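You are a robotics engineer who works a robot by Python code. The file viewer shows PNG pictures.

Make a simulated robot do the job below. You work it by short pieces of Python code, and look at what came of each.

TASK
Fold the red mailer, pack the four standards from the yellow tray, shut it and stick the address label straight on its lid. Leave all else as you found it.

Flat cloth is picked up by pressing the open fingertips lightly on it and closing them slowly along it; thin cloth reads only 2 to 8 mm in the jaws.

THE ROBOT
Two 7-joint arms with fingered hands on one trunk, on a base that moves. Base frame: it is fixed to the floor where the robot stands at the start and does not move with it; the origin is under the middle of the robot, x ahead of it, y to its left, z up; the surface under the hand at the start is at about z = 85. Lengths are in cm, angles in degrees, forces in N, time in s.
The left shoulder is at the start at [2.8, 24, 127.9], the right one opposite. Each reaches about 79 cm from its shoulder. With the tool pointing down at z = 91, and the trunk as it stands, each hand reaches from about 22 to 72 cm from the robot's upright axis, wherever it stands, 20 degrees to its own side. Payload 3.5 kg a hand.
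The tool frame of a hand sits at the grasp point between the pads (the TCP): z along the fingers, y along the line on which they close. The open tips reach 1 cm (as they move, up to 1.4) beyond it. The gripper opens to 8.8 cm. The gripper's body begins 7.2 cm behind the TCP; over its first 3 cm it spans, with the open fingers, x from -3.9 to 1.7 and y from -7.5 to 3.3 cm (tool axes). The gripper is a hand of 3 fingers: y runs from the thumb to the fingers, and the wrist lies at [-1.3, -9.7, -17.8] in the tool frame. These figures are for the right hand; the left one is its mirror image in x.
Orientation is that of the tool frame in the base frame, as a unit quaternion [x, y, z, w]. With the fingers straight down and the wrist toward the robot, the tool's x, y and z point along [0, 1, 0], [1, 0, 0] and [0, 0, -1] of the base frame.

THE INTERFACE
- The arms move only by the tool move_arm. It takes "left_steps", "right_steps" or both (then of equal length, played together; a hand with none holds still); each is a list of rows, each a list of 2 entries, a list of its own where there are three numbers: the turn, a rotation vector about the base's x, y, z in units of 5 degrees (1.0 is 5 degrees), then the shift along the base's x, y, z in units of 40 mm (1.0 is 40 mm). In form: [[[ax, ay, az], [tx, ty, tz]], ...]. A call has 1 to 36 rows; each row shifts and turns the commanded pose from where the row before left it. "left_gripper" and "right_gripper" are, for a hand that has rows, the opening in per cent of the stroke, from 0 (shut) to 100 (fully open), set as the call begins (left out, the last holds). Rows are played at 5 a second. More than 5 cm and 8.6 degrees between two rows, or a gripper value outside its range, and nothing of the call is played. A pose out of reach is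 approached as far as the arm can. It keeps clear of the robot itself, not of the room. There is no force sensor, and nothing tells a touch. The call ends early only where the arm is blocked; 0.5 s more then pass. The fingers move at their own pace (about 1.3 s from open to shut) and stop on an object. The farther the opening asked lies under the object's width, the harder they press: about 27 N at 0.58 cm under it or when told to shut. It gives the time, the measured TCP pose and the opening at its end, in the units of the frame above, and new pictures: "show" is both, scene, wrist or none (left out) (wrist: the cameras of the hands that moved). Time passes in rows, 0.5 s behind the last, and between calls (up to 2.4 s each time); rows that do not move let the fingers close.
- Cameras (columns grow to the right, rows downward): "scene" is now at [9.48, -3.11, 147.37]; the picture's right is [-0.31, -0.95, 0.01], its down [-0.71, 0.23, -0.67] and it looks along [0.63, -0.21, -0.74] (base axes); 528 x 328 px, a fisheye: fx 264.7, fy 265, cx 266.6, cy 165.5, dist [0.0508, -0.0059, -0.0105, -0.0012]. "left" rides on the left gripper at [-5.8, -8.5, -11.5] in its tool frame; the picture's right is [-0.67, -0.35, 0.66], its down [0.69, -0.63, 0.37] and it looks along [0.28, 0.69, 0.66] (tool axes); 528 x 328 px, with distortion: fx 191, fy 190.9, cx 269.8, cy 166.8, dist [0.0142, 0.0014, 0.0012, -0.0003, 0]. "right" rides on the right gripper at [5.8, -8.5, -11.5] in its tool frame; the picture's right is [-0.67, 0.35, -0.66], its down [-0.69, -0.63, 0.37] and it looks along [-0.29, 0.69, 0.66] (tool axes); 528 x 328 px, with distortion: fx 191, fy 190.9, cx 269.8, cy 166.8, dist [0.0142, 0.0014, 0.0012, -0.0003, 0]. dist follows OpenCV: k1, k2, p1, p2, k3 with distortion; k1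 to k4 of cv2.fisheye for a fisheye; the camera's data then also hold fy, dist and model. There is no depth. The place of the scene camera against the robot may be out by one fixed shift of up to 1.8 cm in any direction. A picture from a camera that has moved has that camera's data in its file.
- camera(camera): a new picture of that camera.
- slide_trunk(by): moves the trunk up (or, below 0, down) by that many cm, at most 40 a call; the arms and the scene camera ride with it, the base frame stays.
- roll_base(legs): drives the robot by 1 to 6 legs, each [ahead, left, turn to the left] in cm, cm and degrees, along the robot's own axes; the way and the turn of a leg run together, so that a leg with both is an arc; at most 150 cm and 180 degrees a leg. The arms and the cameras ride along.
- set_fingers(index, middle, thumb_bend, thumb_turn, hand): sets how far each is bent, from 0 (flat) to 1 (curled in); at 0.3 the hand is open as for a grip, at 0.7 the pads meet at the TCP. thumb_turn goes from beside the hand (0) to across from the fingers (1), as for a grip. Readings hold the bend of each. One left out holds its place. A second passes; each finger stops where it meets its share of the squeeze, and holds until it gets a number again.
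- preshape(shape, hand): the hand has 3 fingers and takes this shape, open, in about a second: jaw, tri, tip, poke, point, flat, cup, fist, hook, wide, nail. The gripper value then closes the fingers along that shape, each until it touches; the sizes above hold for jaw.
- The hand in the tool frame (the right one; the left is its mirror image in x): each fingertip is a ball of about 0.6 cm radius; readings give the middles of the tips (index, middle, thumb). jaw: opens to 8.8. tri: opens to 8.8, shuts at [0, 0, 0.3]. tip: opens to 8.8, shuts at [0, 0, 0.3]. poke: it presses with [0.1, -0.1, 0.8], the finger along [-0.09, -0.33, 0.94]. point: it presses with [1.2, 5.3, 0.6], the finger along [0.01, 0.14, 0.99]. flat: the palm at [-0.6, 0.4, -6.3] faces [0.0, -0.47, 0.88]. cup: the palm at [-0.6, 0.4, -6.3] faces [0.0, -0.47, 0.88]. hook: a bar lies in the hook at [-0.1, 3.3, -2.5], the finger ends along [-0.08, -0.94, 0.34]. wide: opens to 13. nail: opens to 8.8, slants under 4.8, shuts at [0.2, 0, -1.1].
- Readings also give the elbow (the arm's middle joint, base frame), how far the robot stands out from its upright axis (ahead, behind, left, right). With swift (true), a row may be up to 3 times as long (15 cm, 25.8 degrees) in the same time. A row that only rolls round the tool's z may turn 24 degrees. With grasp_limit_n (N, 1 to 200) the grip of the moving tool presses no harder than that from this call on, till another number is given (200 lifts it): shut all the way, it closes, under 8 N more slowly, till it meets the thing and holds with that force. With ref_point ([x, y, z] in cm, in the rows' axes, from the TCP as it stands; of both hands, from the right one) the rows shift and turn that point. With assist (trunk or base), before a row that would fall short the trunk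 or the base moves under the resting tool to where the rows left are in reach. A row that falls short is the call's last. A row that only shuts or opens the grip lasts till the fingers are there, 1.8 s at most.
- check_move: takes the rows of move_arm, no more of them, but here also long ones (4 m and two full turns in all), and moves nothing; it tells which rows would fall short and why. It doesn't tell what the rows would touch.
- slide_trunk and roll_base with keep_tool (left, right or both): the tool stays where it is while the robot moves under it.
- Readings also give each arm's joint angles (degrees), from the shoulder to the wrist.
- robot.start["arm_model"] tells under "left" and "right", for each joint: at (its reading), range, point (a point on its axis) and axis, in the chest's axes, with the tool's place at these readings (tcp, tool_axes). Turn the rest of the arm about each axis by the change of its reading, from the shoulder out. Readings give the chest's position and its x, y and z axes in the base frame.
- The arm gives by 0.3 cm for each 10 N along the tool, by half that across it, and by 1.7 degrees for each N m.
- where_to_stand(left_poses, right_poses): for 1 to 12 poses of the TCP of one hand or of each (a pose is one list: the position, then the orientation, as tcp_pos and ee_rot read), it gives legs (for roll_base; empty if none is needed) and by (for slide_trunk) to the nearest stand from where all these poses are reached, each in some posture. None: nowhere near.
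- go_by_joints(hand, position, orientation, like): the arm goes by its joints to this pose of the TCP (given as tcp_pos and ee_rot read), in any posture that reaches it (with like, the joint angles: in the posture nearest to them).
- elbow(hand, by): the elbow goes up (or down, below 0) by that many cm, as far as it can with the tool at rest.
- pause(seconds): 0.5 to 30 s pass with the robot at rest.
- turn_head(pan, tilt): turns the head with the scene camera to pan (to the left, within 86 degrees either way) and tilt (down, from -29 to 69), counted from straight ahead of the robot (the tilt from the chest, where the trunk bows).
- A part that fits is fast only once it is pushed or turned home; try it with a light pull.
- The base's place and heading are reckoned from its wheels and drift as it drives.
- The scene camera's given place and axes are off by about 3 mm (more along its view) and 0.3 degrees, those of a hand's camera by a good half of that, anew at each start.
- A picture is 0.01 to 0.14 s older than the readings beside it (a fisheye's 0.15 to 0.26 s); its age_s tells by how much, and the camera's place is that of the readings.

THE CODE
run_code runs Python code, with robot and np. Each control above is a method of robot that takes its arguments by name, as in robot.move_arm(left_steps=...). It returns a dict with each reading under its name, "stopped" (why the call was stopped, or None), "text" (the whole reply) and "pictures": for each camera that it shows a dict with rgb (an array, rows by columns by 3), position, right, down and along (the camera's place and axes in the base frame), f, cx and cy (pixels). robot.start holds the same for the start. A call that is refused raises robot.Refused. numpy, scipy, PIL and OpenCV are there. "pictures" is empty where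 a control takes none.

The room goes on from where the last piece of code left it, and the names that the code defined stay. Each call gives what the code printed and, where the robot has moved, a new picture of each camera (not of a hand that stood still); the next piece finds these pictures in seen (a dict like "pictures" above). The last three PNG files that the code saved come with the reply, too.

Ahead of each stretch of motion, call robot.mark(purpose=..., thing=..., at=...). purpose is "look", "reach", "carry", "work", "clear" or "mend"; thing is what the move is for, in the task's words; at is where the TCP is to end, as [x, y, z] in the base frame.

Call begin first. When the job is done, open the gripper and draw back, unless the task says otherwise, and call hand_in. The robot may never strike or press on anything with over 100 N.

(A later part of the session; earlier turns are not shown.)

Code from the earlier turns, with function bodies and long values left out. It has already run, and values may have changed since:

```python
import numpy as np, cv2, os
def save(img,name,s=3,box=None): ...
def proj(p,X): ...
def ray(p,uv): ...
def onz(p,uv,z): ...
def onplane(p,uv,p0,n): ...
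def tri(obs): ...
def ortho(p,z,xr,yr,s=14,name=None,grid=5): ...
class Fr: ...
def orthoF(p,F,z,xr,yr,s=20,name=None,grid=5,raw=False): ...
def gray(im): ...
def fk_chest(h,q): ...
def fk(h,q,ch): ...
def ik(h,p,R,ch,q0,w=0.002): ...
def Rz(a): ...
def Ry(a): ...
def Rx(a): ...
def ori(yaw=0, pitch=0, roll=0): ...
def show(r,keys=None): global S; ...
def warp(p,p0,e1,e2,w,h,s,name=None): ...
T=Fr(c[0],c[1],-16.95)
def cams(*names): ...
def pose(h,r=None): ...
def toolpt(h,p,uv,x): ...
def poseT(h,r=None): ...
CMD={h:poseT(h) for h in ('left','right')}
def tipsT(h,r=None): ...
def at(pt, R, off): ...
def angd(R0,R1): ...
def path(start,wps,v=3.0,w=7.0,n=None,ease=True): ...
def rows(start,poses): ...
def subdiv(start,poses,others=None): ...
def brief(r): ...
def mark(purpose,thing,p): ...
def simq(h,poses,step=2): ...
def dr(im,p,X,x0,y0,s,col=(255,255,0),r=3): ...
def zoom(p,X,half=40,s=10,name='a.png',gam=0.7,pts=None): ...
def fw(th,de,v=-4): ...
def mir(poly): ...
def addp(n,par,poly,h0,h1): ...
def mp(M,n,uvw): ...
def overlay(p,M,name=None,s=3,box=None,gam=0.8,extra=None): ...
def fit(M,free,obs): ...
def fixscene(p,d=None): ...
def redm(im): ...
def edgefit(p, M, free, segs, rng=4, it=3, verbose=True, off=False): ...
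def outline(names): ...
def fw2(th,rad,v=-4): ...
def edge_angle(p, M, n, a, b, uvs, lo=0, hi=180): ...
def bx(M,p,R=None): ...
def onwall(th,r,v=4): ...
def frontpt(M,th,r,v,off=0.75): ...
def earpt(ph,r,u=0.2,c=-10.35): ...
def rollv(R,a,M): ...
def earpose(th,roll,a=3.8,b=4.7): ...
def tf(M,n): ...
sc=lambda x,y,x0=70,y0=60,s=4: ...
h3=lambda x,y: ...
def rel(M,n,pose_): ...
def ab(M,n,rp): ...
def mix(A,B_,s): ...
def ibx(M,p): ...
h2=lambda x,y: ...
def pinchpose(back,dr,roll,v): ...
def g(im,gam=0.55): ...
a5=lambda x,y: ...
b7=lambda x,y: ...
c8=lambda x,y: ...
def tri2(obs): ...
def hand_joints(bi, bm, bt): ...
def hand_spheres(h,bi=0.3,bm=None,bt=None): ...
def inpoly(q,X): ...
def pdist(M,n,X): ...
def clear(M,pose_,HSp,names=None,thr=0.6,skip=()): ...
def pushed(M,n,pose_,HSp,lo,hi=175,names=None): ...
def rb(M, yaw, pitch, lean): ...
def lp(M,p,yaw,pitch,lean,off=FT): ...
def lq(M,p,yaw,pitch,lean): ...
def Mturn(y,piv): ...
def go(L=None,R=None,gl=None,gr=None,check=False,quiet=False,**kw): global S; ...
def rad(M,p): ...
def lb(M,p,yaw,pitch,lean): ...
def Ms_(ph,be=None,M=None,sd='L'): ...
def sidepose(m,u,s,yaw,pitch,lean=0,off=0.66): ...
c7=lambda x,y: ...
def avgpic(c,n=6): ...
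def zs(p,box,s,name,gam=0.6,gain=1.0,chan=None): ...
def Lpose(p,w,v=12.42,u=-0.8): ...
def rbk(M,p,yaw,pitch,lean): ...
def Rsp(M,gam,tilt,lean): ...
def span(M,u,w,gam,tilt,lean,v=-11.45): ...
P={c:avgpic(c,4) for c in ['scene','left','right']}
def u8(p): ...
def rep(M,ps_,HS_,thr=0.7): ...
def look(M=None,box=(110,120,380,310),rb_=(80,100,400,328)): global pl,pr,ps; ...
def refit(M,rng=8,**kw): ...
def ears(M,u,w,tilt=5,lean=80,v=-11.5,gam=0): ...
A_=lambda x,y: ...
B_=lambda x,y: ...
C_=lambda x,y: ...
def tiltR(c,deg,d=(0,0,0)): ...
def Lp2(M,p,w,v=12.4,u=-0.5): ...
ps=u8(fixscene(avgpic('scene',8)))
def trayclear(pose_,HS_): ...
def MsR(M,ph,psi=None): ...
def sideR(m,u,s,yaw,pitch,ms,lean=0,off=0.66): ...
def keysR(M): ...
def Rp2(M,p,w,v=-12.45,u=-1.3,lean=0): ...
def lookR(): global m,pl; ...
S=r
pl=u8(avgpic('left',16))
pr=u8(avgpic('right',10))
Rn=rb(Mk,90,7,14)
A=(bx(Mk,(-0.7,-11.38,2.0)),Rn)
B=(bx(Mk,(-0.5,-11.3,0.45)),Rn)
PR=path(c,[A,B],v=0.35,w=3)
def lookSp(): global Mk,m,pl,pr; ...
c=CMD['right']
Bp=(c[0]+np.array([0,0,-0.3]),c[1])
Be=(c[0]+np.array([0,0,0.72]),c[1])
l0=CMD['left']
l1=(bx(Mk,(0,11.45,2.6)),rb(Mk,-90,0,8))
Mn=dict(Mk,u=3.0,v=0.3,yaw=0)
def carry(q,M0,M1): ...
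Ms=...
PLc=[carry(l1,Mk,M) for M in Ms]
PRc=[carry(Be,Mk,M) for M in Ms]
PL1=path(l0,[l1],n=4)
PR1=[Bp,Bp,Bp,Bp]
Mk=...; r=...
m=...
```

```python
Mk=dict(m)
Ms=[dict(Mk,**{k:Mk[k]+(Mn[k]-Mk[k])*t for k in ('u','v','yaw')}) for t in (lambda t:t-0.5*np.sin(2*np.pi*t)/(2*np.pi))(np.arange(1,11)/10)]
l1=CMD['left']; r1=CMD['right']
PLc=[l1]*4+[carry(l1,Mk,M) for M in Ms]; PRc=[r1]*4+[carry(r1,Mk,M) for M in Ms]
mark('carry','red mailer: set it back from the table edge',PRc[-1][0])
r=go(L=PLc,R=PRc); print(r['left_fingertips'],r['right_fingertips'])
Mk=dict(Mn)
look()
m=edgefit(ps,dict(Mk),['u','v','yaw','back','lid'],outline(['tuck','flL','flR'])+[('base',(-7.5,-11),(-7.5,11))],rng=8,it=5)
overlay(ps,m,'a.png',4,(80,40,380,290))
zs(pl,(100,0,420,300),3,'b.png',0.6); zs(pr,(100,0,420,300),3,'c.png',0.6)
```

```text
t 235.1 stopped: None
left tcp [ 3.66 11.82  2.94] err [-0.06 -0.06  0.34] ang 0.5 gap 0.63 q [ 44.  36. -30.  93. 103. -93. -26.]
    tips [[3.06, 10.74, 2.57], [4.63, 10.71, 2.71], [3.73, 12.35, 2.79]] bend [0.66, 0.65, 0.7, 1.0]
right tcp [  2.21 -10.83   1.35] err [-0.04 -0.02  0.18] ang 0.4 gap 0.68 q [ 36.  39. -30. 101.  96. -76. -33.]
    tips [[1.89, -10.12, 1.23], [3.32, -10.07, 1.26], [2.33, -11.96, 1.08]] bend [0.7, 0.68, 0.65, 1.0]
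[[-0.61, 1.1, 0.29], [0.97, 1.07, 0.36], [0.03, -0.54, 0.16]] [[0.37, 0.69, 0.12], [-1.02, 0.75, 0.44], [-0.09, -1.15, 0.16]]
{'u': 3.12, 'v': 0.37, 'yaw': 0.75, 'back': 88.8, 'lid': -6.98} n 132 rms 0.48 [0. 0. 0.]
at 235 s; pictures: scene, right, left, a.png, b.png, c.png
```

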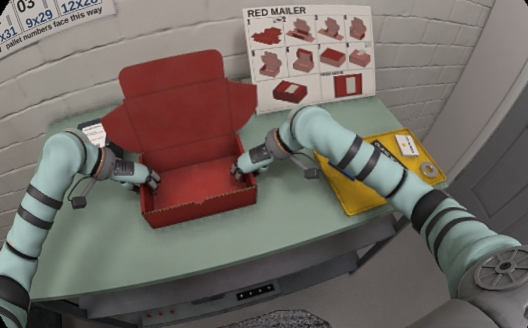

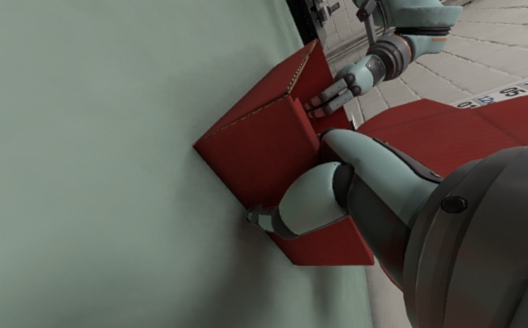

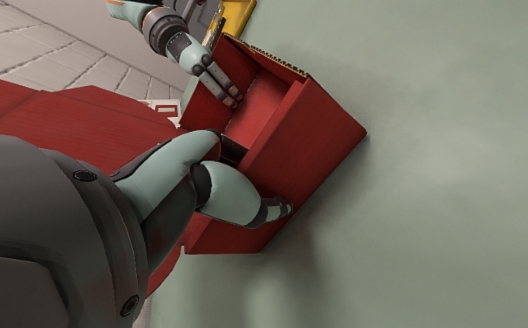

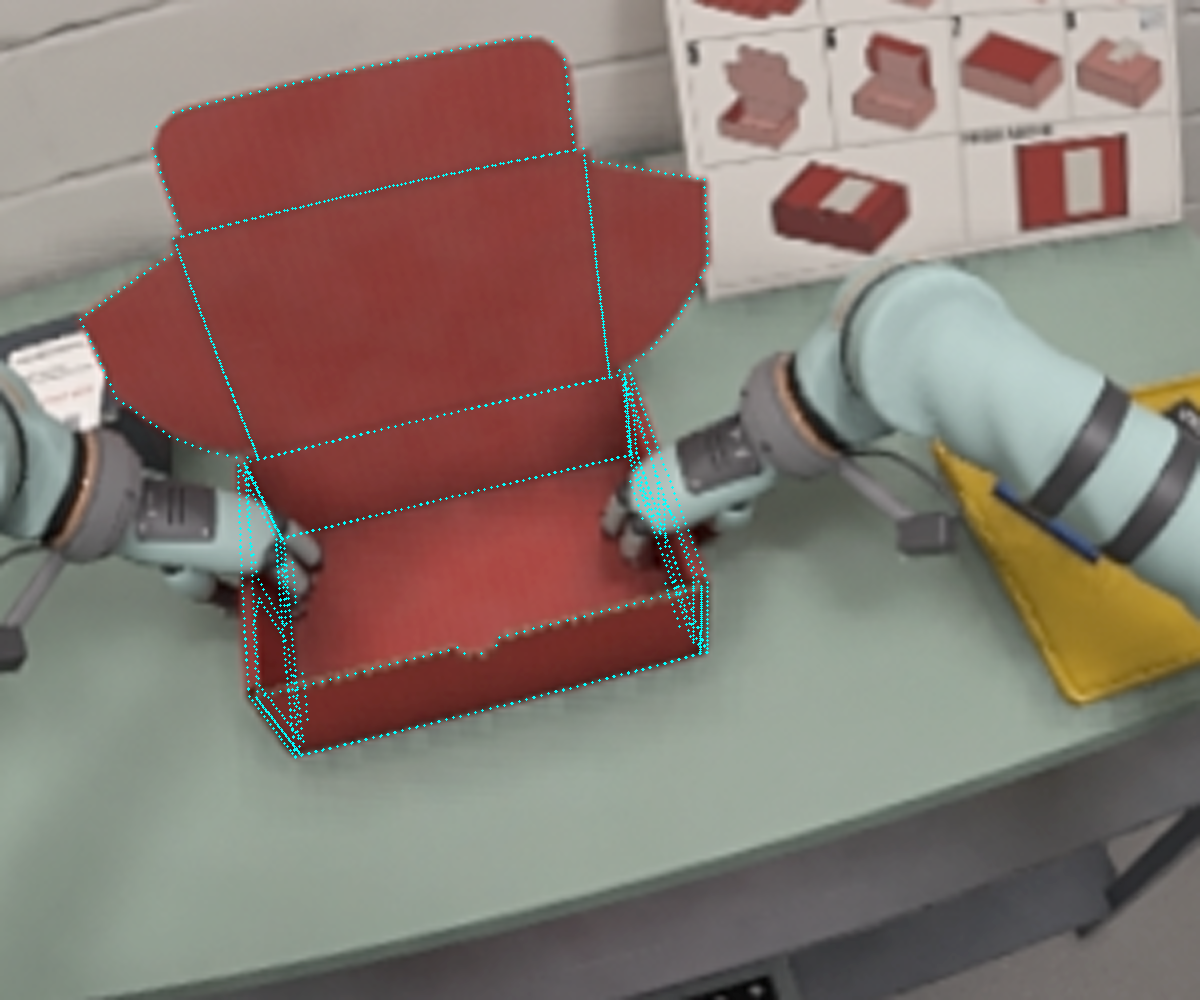

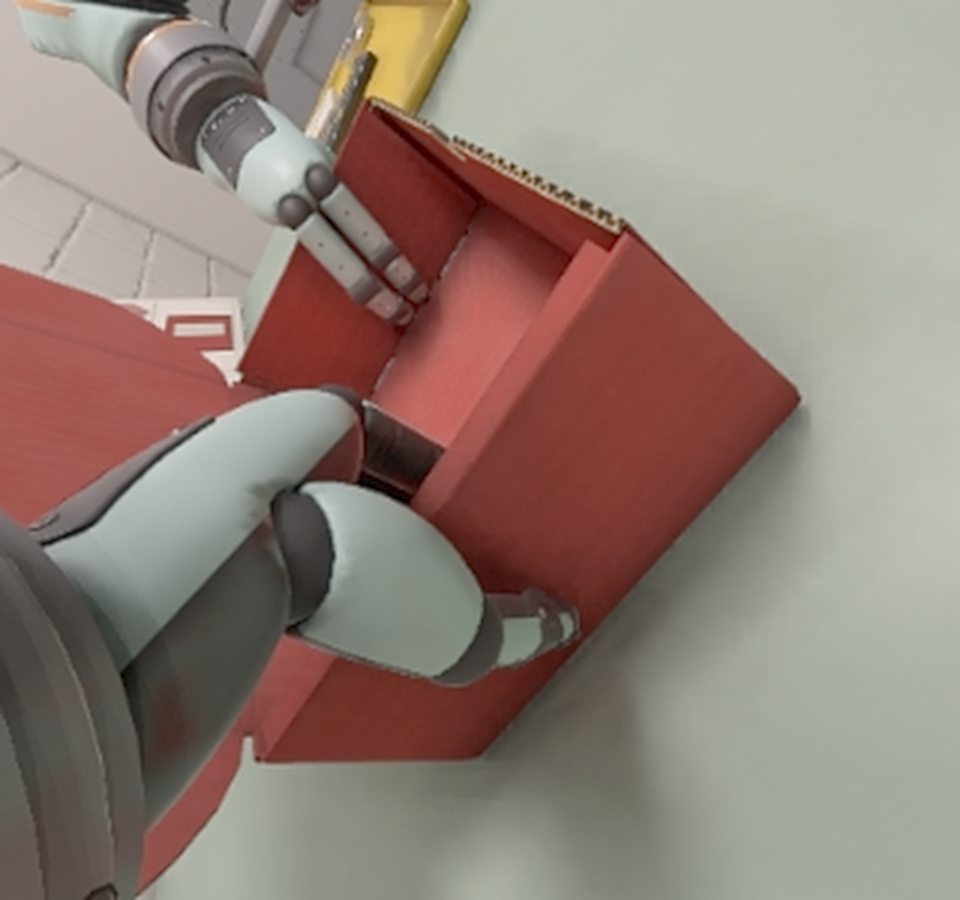

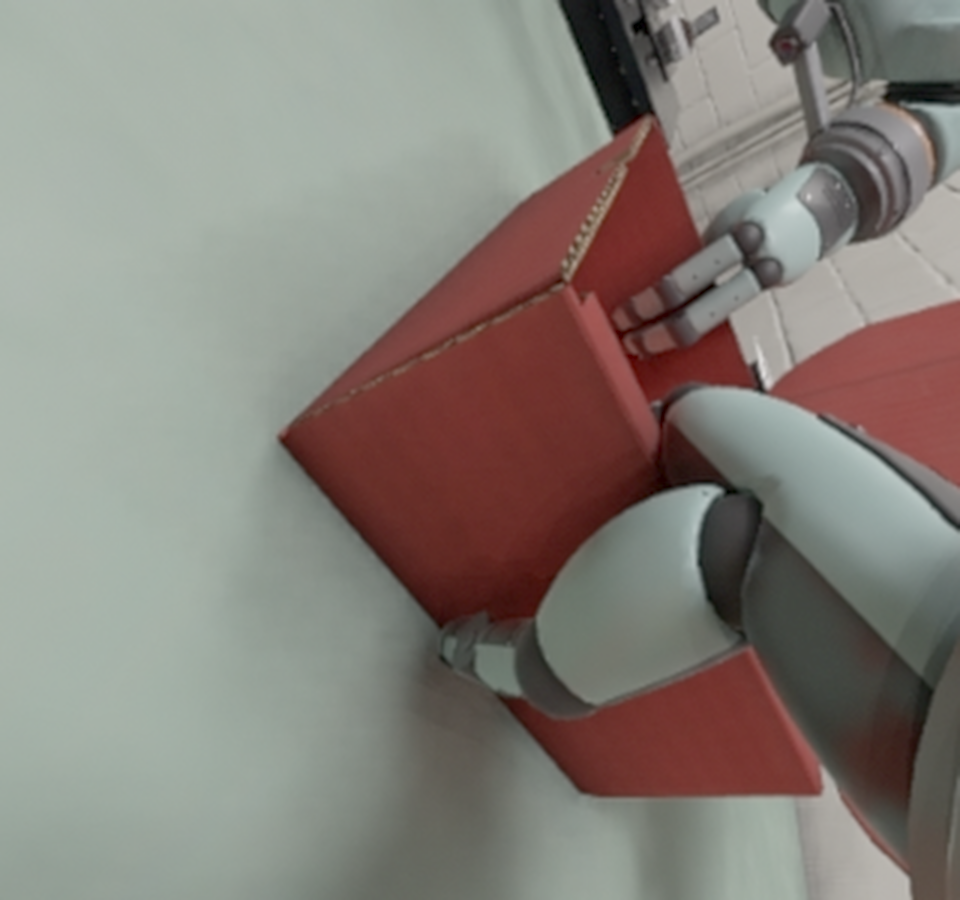

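```python
Mk=dict(m)
p0=u8(P['scene'])
orthoF(p0,T,1.5,(-17,10),(-66,-26),s=30,name='a.png')
zs(p0,(310,120,450,220),9,'b.png',0.8)
zs(u8(P['right']),(440,70,528,180),9,'c.png',0.8)
```

```text
at 235 s; pictures: a.png, b.png, c.png
```

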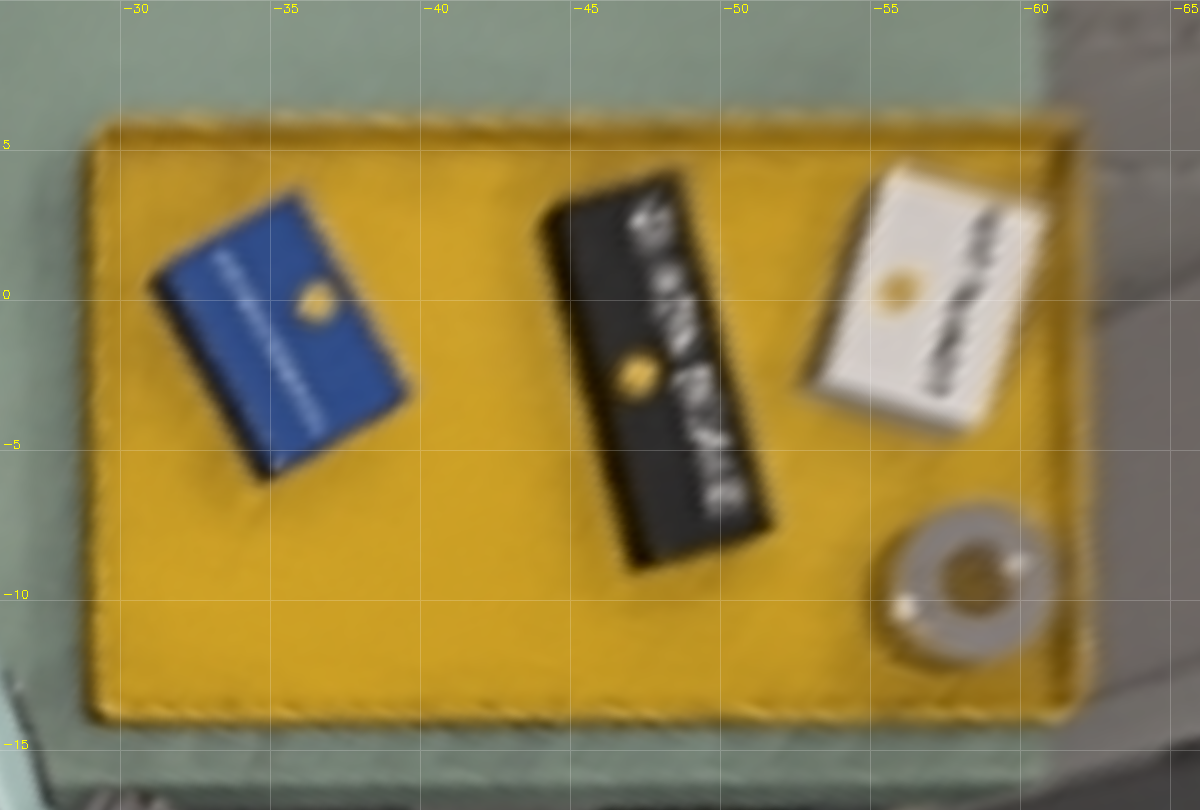

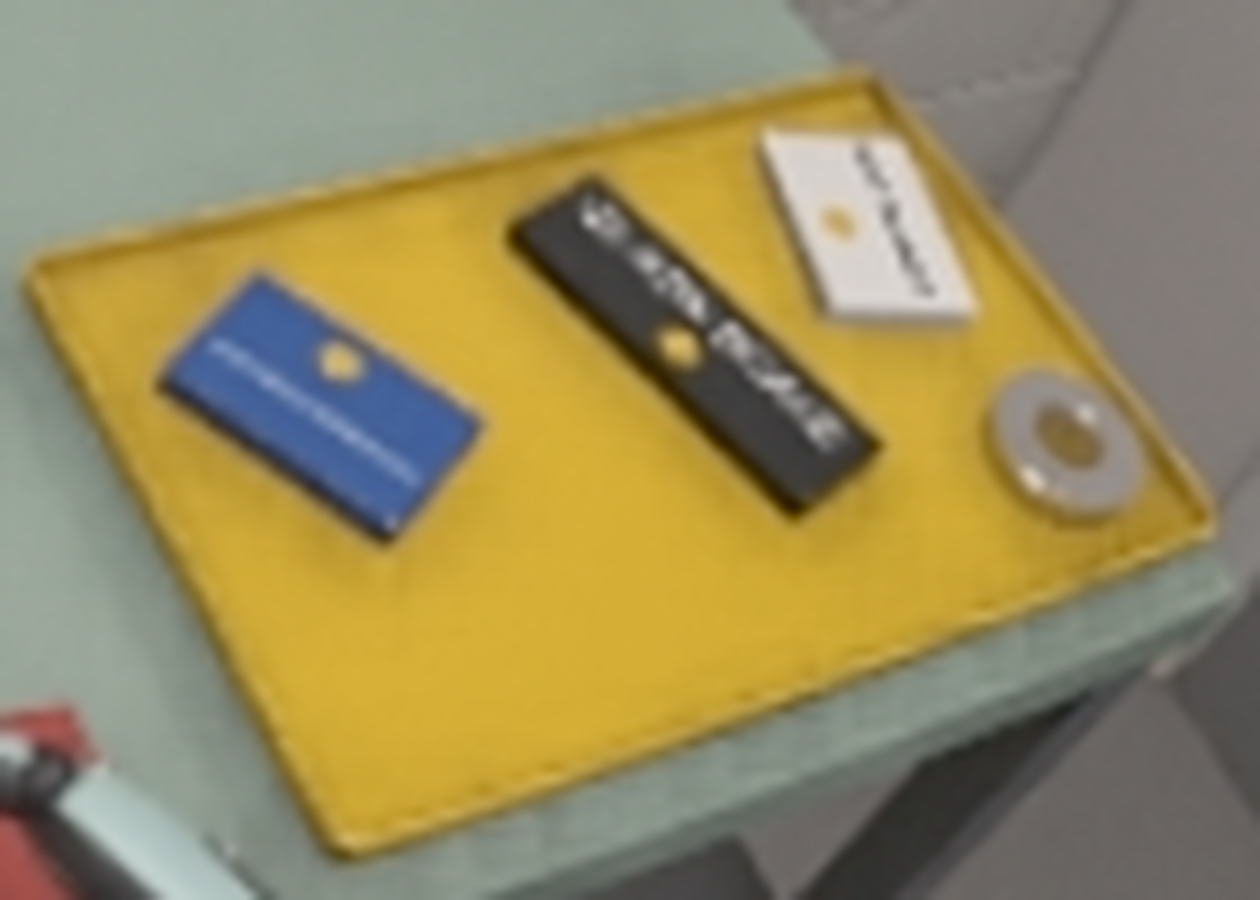

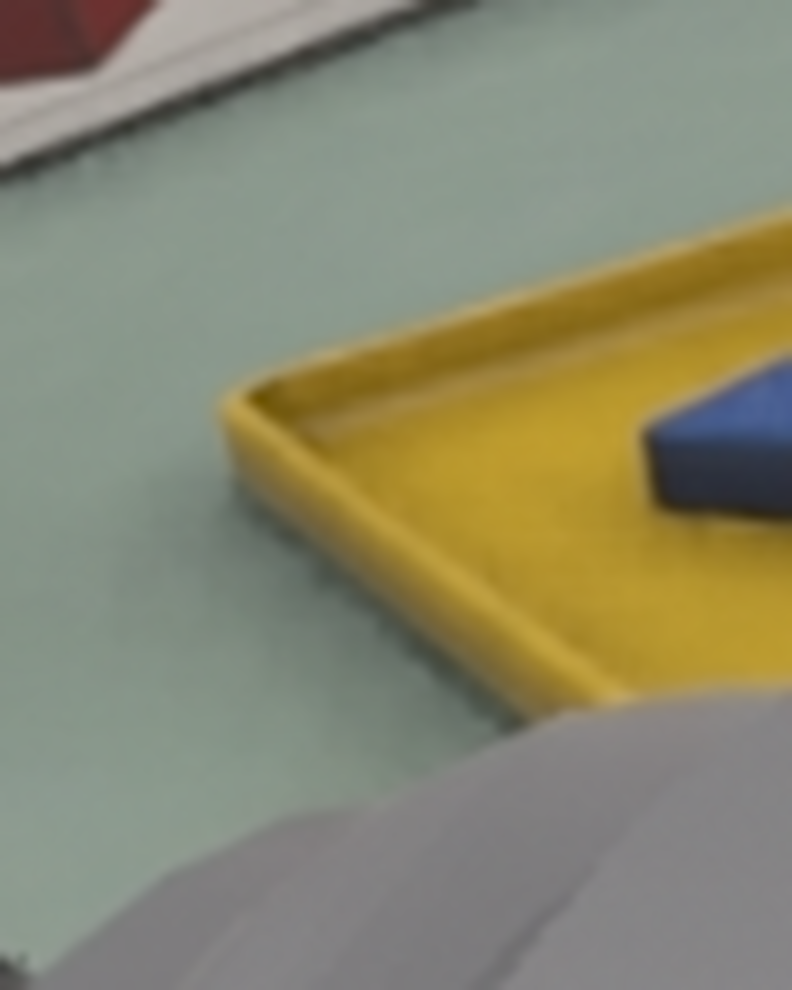

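```python
print(robot.start['arm_model']['right']['range'])
IT={'blue':dict(c=(-1.15,-35.4),a=29,W=5.0,L=7.7),'scale':dict(c=(-2.3,-47.95),a=15,W=4.1,L=12.2),'white':dict(c=(0.35,-57.2),a=-19,W=5.1,L=7.1),'ring':dict(c=(-9.4,-58.4),a=0,W=5.4,L=5.4)}
def rbT(yaw,pitch=0,lean=0): return Rz(yaw-90)@Ry(-lean)@ori(90,pitch)
def tryq(h,pose_,via=None):
    q=np.array(S[h+'_joint angles']); ch=(S['chest position'],S['chest axes'])
    PP=path(CMD[h],(via or [])+[pose_],v=4,w=8)
    for p,R in PP: q,e=ik(h,T.w(p),T.R@R,ch,q)
    pts=T.l(fk(h,q,ch)[2]); return np.round(q),round(float(e),2),np.round(pts[3]),np.round(pts[5])
for n,hd in [('blue',119),('scale',105),('white',71),('ring',90),('ring',60),('ring',30),('ring',0),('white',-19)]:
    for ln in (0,10):
        c=IT[n]['c']; print(n,hd,ln,tryq('right',(np.array([c[0],c[1],1.3]),rbT(hd,0,ln))))
for p in [(0.3,6),(-2.6,-0.1),(3.3,-5.9),(-3.7,-5.2)]:
    print(p,tryq('right',(bx(Mk,(p[0],p[1],1.2)),rbT(90,0,8))))
```

```text
[[-66.0, 170.0], [-23.0, 147.0], [-147.0, 147.0], [2.0, 144.0], [-164.0, 164.0], [-164.0, 164.0], [-172.0, 172.0]]
blue 119 0 (array([  42.,   60.,  -32.,   73.,  145., -122.,  -64.]), 0.0, array([-24., -46.,  21.]), array([  5., -43.,  19.]))
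blue 119 10 (array([  34.,   61.,  -23.,   78.,  141., -114.,  -73.]), 0.0, array([-27., -48.,  20.]), array([  2., -45.,  19.]))
scale 105 0 (array([  39.,   64.,  -24.,   53.,  148., -127.,  -71.]), 0.0, array([-26., -48.,  23.]), array([  1., -57.,  19.]))
scale 105 10 (array([  29.,   66.,  -15.,   61.,  144., -118.,  -80.]), 0.0, array([-29., -49.,  22.]), array([ -2., -58.,  19.]))
white 71 0 (array([  54.,   60.,  -21.,   11.,  134., -117.,  -77.]), 0.27, array([-20., -45.,  26.]), array([ -2., -66.,  19.]))
white 71 10 (array([  33.,   64.,   -6.,   41.,  132., -104.,  -75.]), 0.0, array([-28., -49.,  22.]), array([ -5., -66.,  19.]))
ring 90 0 (array([  27.,   71.,  -14.,   44.,  150., -127.,  -76.]), 0.0, array([-31., -51.,  24.]), array([ -8., -68.,  19.]))
ring 90 10 (array([  15.,   71.,   -2.,   53.,  147., -117.,  -84.]), 0.0, array([-35., -52.,  23.]), array([-11., -68.,  19.]))
ring 60 0 (array([   7.,   72.,    3.,   60.,  141., -100.,  -61.]), 0.0, array([-37., -52.,  23.]), array([-13., -67.,  19.]))
ring 60 10 (array([ -3.,  69.,  13.,  71., 133., -89., -67.]), 0.0, array([-41., -52.,  22.]), array([-16., -66.,  19.]))
ring 30 0 (array([ -9.,  69.,  16.,  78., 123., -74., -38.]), 0.0, array([-43., -52.,  22.]), array([-17., -64.,  19.]))
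ring 30 10 (array([-15.,  66.,  21.,  87., 110., -66., -38.]), 0.0, array([-46., -52.,  21.]), array([-19., -62.,  19.]))
ring 0 0 (array([-18.,  65.,  21.,  92.,  94., -60.,   2.]), 0.0, array([-47., -51.,  21.]), array([-19., -60.,  19.]))
ring 0 10 (array([-18.,  61.,  23., 100.,  77., -62.,   8.]), 0.0, array([-47., -51.,  20.]), array([-19., -57.,  19.]))
white -19 0 (array([  6.,  61.,   8.,  86.,  70., -69.,  35.]), 0.0, array([-37., -50.,  18.]), array([ -9., -55.,  19.]))
white -19 10 (array([  8.,  57.,   8.,  90.,  59., -77.,  39.]), 0.0, array([-37., -49.,  16.]), array([ -8., -52.,  19.]))
(0.3, 6) (array([ 55.,  16., -43.,  81.,  84., -81., -16.]), 0.0, array([-16., -25.,  15.]), array([ 2., -3., 19.]))
(-2.6, -0.1) (array([ 48.,  26., -42.,  95.,  87., -83., -13.]), 0.0, array([-18., -32.,  13.]), array([-1., -9., 19.]))
(3.3, -5.9) (array([ 51.,  30., -37.,  83.,  97., -84., -27.]), 0.0, array([-17., -33.,  15.]), array([  5., -15.,  19.]))
(-3.7, -5.2) (array([ 43.,  34., -39., 102.,  91., -84., -16.]), 0.0, array([-20., -36.,  14.]), array([ -2., -15.,  19.]))
at 235 s; pictures: none, as the robot has not moved
```

```python
l0=CMD['left']; r0=CMD['right']
lu=(l0[0]+np.array([0,0.2,7.0]),l0[1]); ru=(r0[0]+np.array([0,-0.2,8.2]),rbT(92,3,11))
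PL1=[l0]*2+path(l0,[lu],n=5,ease=False); PR1=[r0]*2+path(r0,[(r0[0]+np.array([0,0,2.0]),r0[1]),ru],n=5,ease=False)
LW=(bx(Mk,(5.0,23.5,16.0)),rb(Mk,-55,55,0))
HV=(np.array([-2.3,-47.95,8.5]),rbT(105,0,9))
PL2=path(lu,[(bx(Mk,(1,16,12.5)),rb(Mk,-80,18,5)),LW],v=3.5,w=7)
PR2=path(ru,[(np.array([1.0,-20,10.5]),rbT(95,1,10)),HV],v=4.0,w=7)
HL0=hand_spheres('left',0.6)
for q in PL2: print(q[0].round(1),clear(Mk,q,HL0,thr=2))
rc=go(L=PL1+PL2,R=PR1+PR2,check=True)
if 'every row' in rc['text']:
    mark('clear','red mailer',ru[0])
    r=go(L=PL1,R=PR1,gl=38,gr=30,quiet=True); print(r['left_finger_gap'],r['right_finger_gap'])
    mark('reach','glass scale',HV[0])
    r=go(L=PL2,R=PR2,gl=0,gr=48); print(r['right_fingertips'],r['left_fingertips'])
    look()
    m=edgefit(ps,dict(Mk),['u','v','yaw','back','lid'],outline(['tuck','flL','flR'])+[('base',(-7.5,-11),(-7.5,11))],rng=8,it=5)
    overlay(ps,m,'a.png',4,(80,40,380,290)); zs(pr,(0,0,528,328),2.5,'b.png',0.8); zs(pl,(0,0,528,328),2.5,'c.png',0.7)
```

```text
[ 3.7 12.9 10.2] ['spL/indexD 1.91']
[ 3.8 13.8 10.8] []
[ 3.8 14.9 11.6] []
[ 3.9 16.2 12.4] []
[ 4.1 17.6 13.2] []
[ 4.6 19.1 13.9] []
[ 5.2 20.4 14.6] []
[ 5.9 21.6 15.1] []
[ 6.6 22.5 15.5] []
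[ 7.3 23.3 15.8] []
[ 7.8 23.9 16. ] []
left 18 rows; max step 1.7 cm 7.9 deg
right 18 rows; max step 4.6 cm 1.6 deg
every row is in reach
left fingertips at the last pose, as now bent (base frame): [[67.1, -12.6, 101.9], [68.6, -12.2, 101.9], [67.3, -11.4, 100.6]]
right fingertips at the last pose, as now bent (base frame): [[36.3, -76.6, 93.4], [37.8, -76.7, 93.5], [36.8, -78.5, 93.5]]
3.24 3.87
t 241.7 stopped: None
left tcp [ 7.75 23.99 16.32] err [-0.06  0.05  0.32] ang 0.5 gap 0.0 q [ 23.  31.  12.  96. 123. -69. -41.]
    tips [[7.69, 23.27, 16.38], [8.82, 24.22, 16.32], [7.96, 24.07, 16.1]] bend [0.7, 0.71, 0.7, 1.0]
right tcp [ -2.36 -48.06   8.62] err [-0.06 -0.11  0.12] ang 0.4 gap 6.29 q [  32.   74.  -16.   68.  155. -124.  -68.]
    tips [[-3.7, -44.56, 8.26], [-2.35, -44.24, 8.53], [-1.35, -51.69, 8.27]] bend [0.42, 0.42, 0.41, 0.99]
[[0.45, 3.73, 0.31], [-0.97, 3.69, 0.26], [0.01, -3.77, 0.33]] [[-0.47, 0.36, 0.41], [1.0, 0.25, 0.35], [0.21, -0.15, 0.17]]
{'u': 3.17, 'v': 0.33, 'yaw': 1.13, 'back': 89.02, 'lid': -6.94} n 132 rms 0.41 [0. 0. 0.]
at 242 s; pictures: scene, right, left, a.png, b.png, c.png
```

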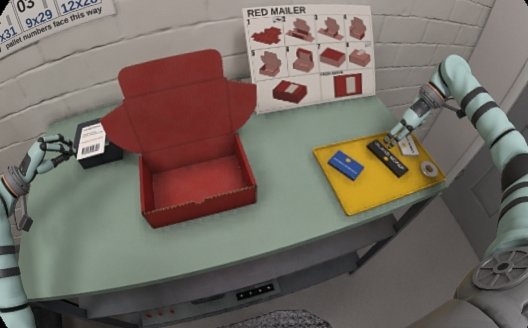

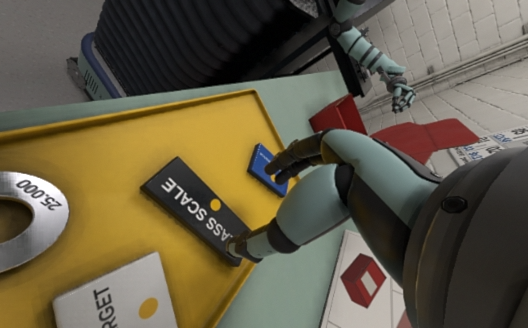

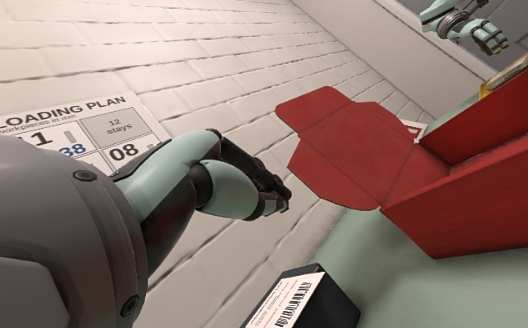

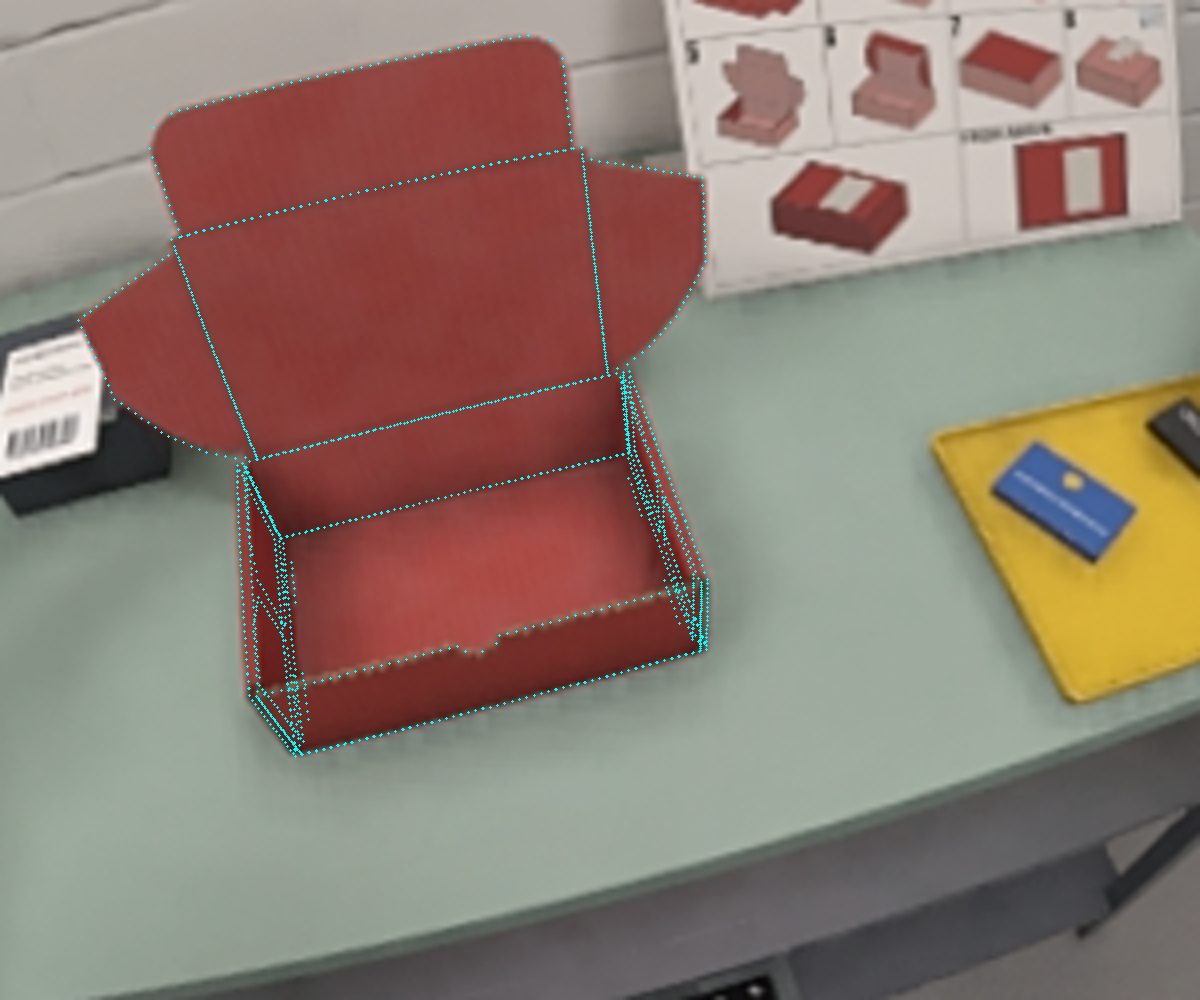

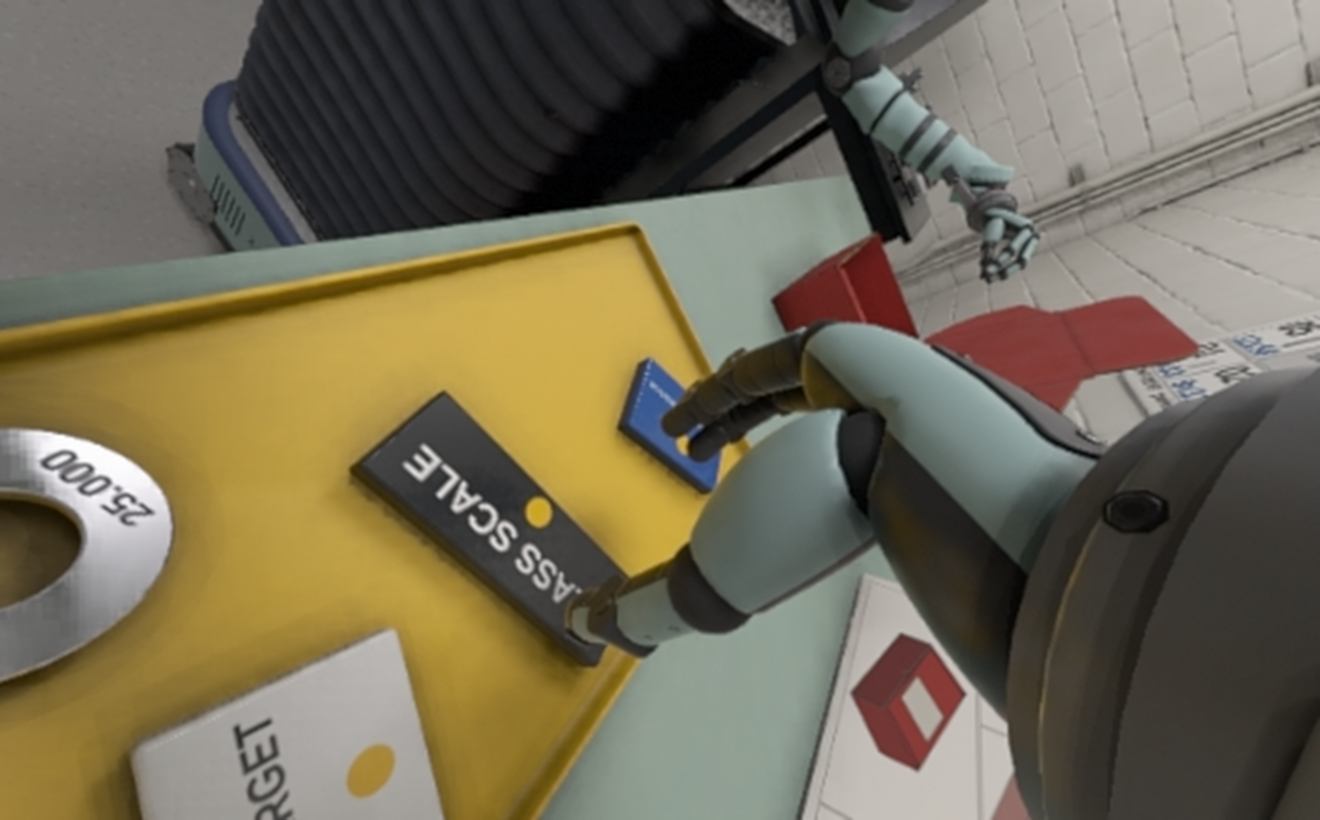

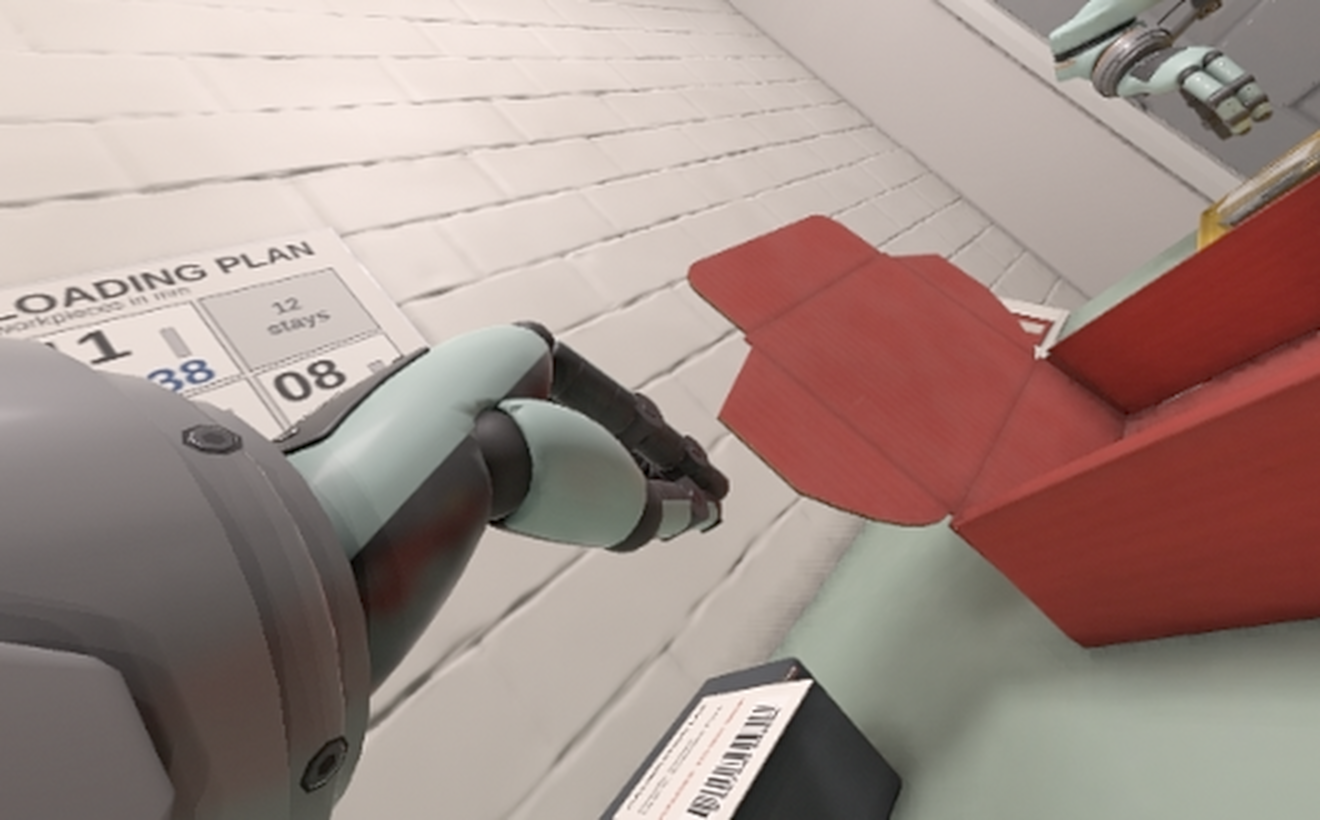

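```python
import inspect
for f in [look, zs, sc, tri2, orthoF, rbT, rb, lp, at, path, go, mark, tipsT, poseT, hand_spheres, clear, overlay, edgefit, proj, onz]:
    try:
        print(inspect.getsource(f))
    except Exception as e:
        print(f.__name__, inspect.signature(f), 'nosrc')
look()
save(pr['rgb'],'pr.png') if False else None
from PIL import Image
Image.fromarray(u8(pr['rgb'])).resize((1584,984),Image.LANCZOS).save('pr.png')
Image.fromarray(u8(ps['rgb'])).resize((1584,984),Image.LANCZOS).save('ps.png')
Image.fromarray(u8(pl['rgb'])).resize((1584,984),Image.LANCZOS).save('pl.png')
```

```text
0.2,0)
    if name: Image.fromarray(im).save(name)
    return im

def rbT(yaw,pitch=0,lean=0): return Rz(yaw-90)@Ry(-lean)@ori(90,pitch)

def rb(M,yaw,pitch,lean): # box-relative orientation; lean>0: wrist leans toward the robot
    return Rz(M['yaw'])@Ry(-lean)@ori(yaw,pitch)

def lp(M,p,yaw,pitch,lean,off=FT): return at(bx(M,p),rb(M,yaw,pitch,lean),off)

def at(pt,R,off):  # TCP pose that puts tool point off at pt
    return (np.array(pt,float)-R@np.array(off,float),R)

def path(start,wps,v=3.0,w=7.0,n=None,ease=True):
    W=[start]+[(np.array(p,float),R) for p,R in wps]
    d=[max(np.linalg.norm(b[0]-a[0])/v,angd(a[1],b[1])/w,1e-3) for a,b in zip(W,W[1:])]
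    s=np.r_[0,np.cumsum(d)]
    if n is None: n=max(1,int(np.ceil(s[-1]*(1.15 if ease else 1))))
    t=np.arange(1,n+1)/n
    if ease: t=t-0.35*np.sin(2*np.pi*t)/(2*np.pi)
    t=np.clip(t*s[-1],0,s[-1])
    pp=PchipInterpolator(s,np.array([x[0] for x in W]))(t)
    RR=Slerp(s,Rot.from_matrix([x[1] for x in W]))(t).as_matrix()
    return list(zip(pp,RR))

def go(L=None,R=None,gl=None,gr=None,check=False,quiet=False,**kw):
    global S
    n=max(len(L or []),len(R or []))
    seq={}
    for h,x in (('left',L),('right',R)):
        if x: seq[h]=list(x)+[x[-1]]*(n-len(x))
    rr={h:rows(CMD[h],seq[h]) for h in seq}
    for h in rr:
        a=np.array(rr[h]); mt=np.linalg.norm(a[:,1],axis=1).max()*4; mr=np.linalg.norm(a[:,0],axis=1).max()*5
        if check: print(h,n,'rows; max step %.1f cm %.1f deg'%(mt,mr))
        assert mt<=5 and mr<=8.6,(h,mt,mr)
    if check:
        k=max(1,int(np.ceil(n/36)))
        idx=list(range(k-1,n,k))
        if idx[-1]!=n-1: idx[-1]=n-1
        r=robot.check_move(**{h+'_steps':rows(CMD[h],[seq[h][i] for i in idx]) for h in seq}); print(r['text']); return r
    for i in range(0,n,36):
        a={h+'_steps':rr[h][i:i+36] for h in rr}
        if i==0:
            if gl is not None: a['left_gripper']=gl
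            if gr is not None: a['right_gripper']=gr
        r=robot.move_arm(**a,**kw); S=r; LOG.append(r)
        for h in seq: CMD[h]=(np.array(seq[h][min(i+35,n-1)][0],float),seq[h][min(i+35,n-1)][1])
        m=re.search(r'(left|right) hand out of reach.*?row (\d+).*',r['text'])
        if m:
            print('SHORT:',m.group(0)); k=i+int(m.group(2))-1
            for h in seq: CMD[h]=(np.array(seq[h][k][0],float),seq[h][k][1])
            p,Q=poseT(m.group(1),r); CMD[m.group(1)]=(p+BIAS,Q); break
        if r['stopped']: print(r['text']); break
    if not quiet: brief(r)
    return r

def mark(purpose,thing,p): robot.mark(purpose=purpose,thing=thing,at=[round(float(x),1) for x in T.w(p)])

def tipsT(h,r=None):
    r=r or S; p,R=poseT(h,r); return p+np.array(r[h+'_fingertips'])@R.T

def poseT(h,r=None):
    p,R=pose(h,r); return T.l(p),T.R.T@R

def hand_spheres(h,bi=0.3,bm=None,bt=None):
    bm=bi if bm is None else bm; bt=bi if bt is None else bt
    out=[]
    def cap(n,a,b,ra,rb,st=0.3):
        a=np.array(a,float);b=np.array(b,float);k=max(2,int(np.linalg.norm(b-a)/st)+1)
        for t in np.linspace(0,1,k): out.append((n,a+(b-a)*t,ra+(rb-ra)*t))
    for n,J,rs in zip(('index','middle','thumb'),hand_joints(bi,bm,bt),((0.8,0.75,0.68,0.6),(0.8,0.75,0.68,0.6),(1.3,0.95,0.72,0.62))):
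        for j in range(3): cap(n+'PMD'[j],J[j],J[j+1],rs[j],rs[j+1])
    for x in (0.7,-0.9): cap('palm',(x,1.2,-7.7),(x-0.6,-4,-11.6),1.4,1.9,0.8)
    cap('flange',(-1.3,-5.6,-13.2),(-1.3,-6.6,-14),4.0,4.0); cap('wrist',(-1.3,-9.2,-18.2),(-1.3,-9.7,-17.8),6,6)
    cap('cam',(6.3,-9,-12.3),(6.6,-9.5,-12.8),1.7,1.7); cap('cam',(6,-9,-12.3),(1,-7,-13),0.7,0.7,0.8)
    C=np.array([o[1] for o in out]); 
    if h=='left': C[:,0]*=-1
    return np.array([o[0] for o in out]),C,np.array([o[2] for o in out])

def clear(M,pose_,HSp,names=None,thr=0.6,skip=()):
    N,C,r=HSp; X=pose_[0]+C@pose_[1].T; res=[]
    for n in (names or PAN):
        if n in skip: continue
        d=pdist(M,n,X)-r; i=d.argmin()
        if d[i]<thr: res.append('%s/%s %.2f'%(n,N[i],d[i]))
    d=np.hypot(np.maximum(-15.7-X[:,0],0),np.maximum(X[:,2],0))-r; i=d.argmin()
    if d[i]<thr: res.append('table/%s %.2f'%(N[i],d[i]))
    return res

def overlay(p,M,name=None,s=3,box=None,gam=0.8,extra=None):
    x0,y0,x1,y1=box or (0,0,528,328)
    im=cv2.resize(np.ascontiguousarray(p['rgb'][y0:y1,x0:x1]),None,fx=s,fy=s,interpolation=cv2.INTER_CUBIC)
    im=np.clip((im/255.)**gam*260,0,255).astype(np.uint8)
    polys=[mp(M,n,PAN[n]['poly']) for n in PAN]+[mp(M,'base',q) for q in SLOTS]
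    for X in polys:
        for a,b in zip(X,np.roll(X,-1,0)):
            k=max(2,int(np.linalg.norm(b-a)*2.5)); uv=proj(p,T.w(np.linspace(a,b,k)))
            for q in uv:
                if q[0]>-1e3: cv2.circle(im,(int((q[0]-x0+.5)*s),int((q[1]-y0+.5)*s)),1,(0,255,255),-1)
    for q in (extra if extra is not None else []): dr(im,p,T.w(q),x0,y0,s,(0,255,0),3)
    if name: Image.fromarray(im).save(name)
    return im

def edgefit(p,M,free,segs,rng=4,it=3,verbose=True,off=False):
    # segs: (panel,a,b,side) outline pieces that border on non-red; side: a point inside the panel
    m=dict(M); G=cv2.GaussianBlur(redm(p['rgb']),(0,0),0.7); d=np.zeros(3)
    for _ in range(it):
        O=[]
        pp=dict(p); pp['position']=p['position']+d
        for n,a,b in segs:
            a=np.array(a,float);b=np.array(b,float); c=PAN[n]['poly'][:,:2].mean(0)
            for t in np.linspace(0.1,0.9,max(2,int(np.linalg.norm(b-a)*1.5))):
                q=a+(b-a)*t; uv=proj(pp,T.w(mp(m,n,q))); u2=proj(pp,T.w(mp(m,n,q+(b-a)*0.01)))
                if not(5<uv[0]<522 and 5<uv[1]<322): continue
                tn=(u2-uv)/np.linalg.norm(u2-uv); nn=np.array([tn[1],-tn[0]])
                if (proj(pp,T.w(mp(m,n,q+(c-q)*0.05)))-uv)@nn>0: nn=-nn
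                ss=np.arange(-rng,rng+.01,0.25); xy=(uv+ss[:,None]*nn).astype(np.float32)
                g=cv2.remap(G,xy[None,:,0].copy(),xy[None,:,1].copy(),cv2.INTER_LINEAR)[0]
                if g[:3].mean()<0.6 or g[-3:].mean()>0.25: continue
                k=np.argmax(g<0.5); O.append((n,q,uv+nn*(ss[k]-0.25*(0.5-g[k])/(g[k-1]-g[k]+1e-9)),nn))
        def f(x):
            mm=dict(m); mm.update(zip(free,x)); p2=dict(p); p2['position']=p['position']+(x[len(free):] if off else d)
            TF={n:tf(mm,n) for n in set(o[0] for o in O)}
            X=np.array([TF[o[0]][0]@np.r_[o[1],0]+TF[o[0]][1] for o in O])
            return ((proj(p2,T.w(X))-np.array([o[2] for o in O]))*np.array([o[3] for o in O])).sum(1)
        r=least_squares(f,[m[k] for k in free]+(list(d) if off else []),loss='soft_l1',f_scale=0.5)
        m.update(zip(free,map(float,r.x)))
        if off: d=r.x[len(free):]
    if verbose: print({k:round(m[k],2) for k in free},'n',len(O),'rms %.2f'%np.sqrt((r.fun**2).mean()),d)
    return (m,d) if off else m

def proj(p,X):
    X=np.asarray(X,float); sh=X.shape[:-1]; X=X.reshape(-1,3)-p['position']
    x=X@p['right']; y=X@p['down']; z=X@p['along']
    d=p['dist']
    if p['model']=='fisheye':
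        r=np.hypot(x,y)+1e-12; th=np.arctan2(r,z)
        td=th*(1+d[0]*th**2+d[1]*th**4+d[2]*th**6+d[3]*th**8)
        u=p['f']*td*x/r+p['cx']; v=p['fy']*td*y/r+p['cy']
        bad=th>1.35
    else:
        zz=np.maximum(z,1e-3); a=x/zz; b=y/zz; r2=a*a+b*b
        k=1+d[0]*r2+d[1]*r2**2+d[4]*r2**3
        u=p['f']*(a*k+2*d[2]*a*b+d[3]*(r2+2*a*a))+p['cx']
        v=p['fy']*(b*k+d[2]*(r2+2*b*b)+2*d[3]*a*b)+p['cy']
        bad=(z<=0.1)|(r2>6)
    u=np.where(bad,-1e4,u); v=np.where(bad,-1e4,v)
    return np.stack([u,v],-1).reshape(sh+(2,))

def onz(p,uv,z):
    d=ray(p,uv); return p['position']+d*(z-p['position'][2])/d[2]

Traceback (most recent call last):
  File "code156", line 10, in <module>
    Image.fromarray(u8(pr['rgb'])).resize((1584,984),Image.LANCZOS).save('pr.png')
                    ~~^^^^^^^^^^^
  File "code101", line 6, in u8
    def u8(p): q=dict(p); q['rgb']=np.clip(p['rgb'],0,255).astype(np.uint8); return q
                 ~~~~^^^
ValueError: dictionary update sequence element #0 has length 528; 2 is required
at 244 s; pictures: none, as the robot has not moved
```

```python
Image.fromarray(u8(pr)['rgb']).resize((1584,984),Image.LANCZOS).save('pr.png')
Image.fromarray(u8(ps)['rgb']).resize((1584,984),Image.LANCZOS).save('ps.png')
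Image.fromarray(u8(pl)['rgb']).resize((1584,984),Image.LANCZOS).save('pl.png')
print(IT)
```

```text
{'blue': {'c': (-1.15, -35.4), 'a': 29, 'W': 5.0, 'L': 7.7}, 'scale': {'c': (-2.3, -47.95), 'a': 15, 'W': 4.1, 'L': 12.2}, 'white': {'c': (0.35, -57.2), 'a': -19, 'W': 5.1, 'L': 7.1}, 'ring': {'c': (-9.4, -58.4), 'a': 0, 'W': 5.4, 'L': 5.4}}
at 244 s; pictures: pr.png, ps.png, pl.png
```

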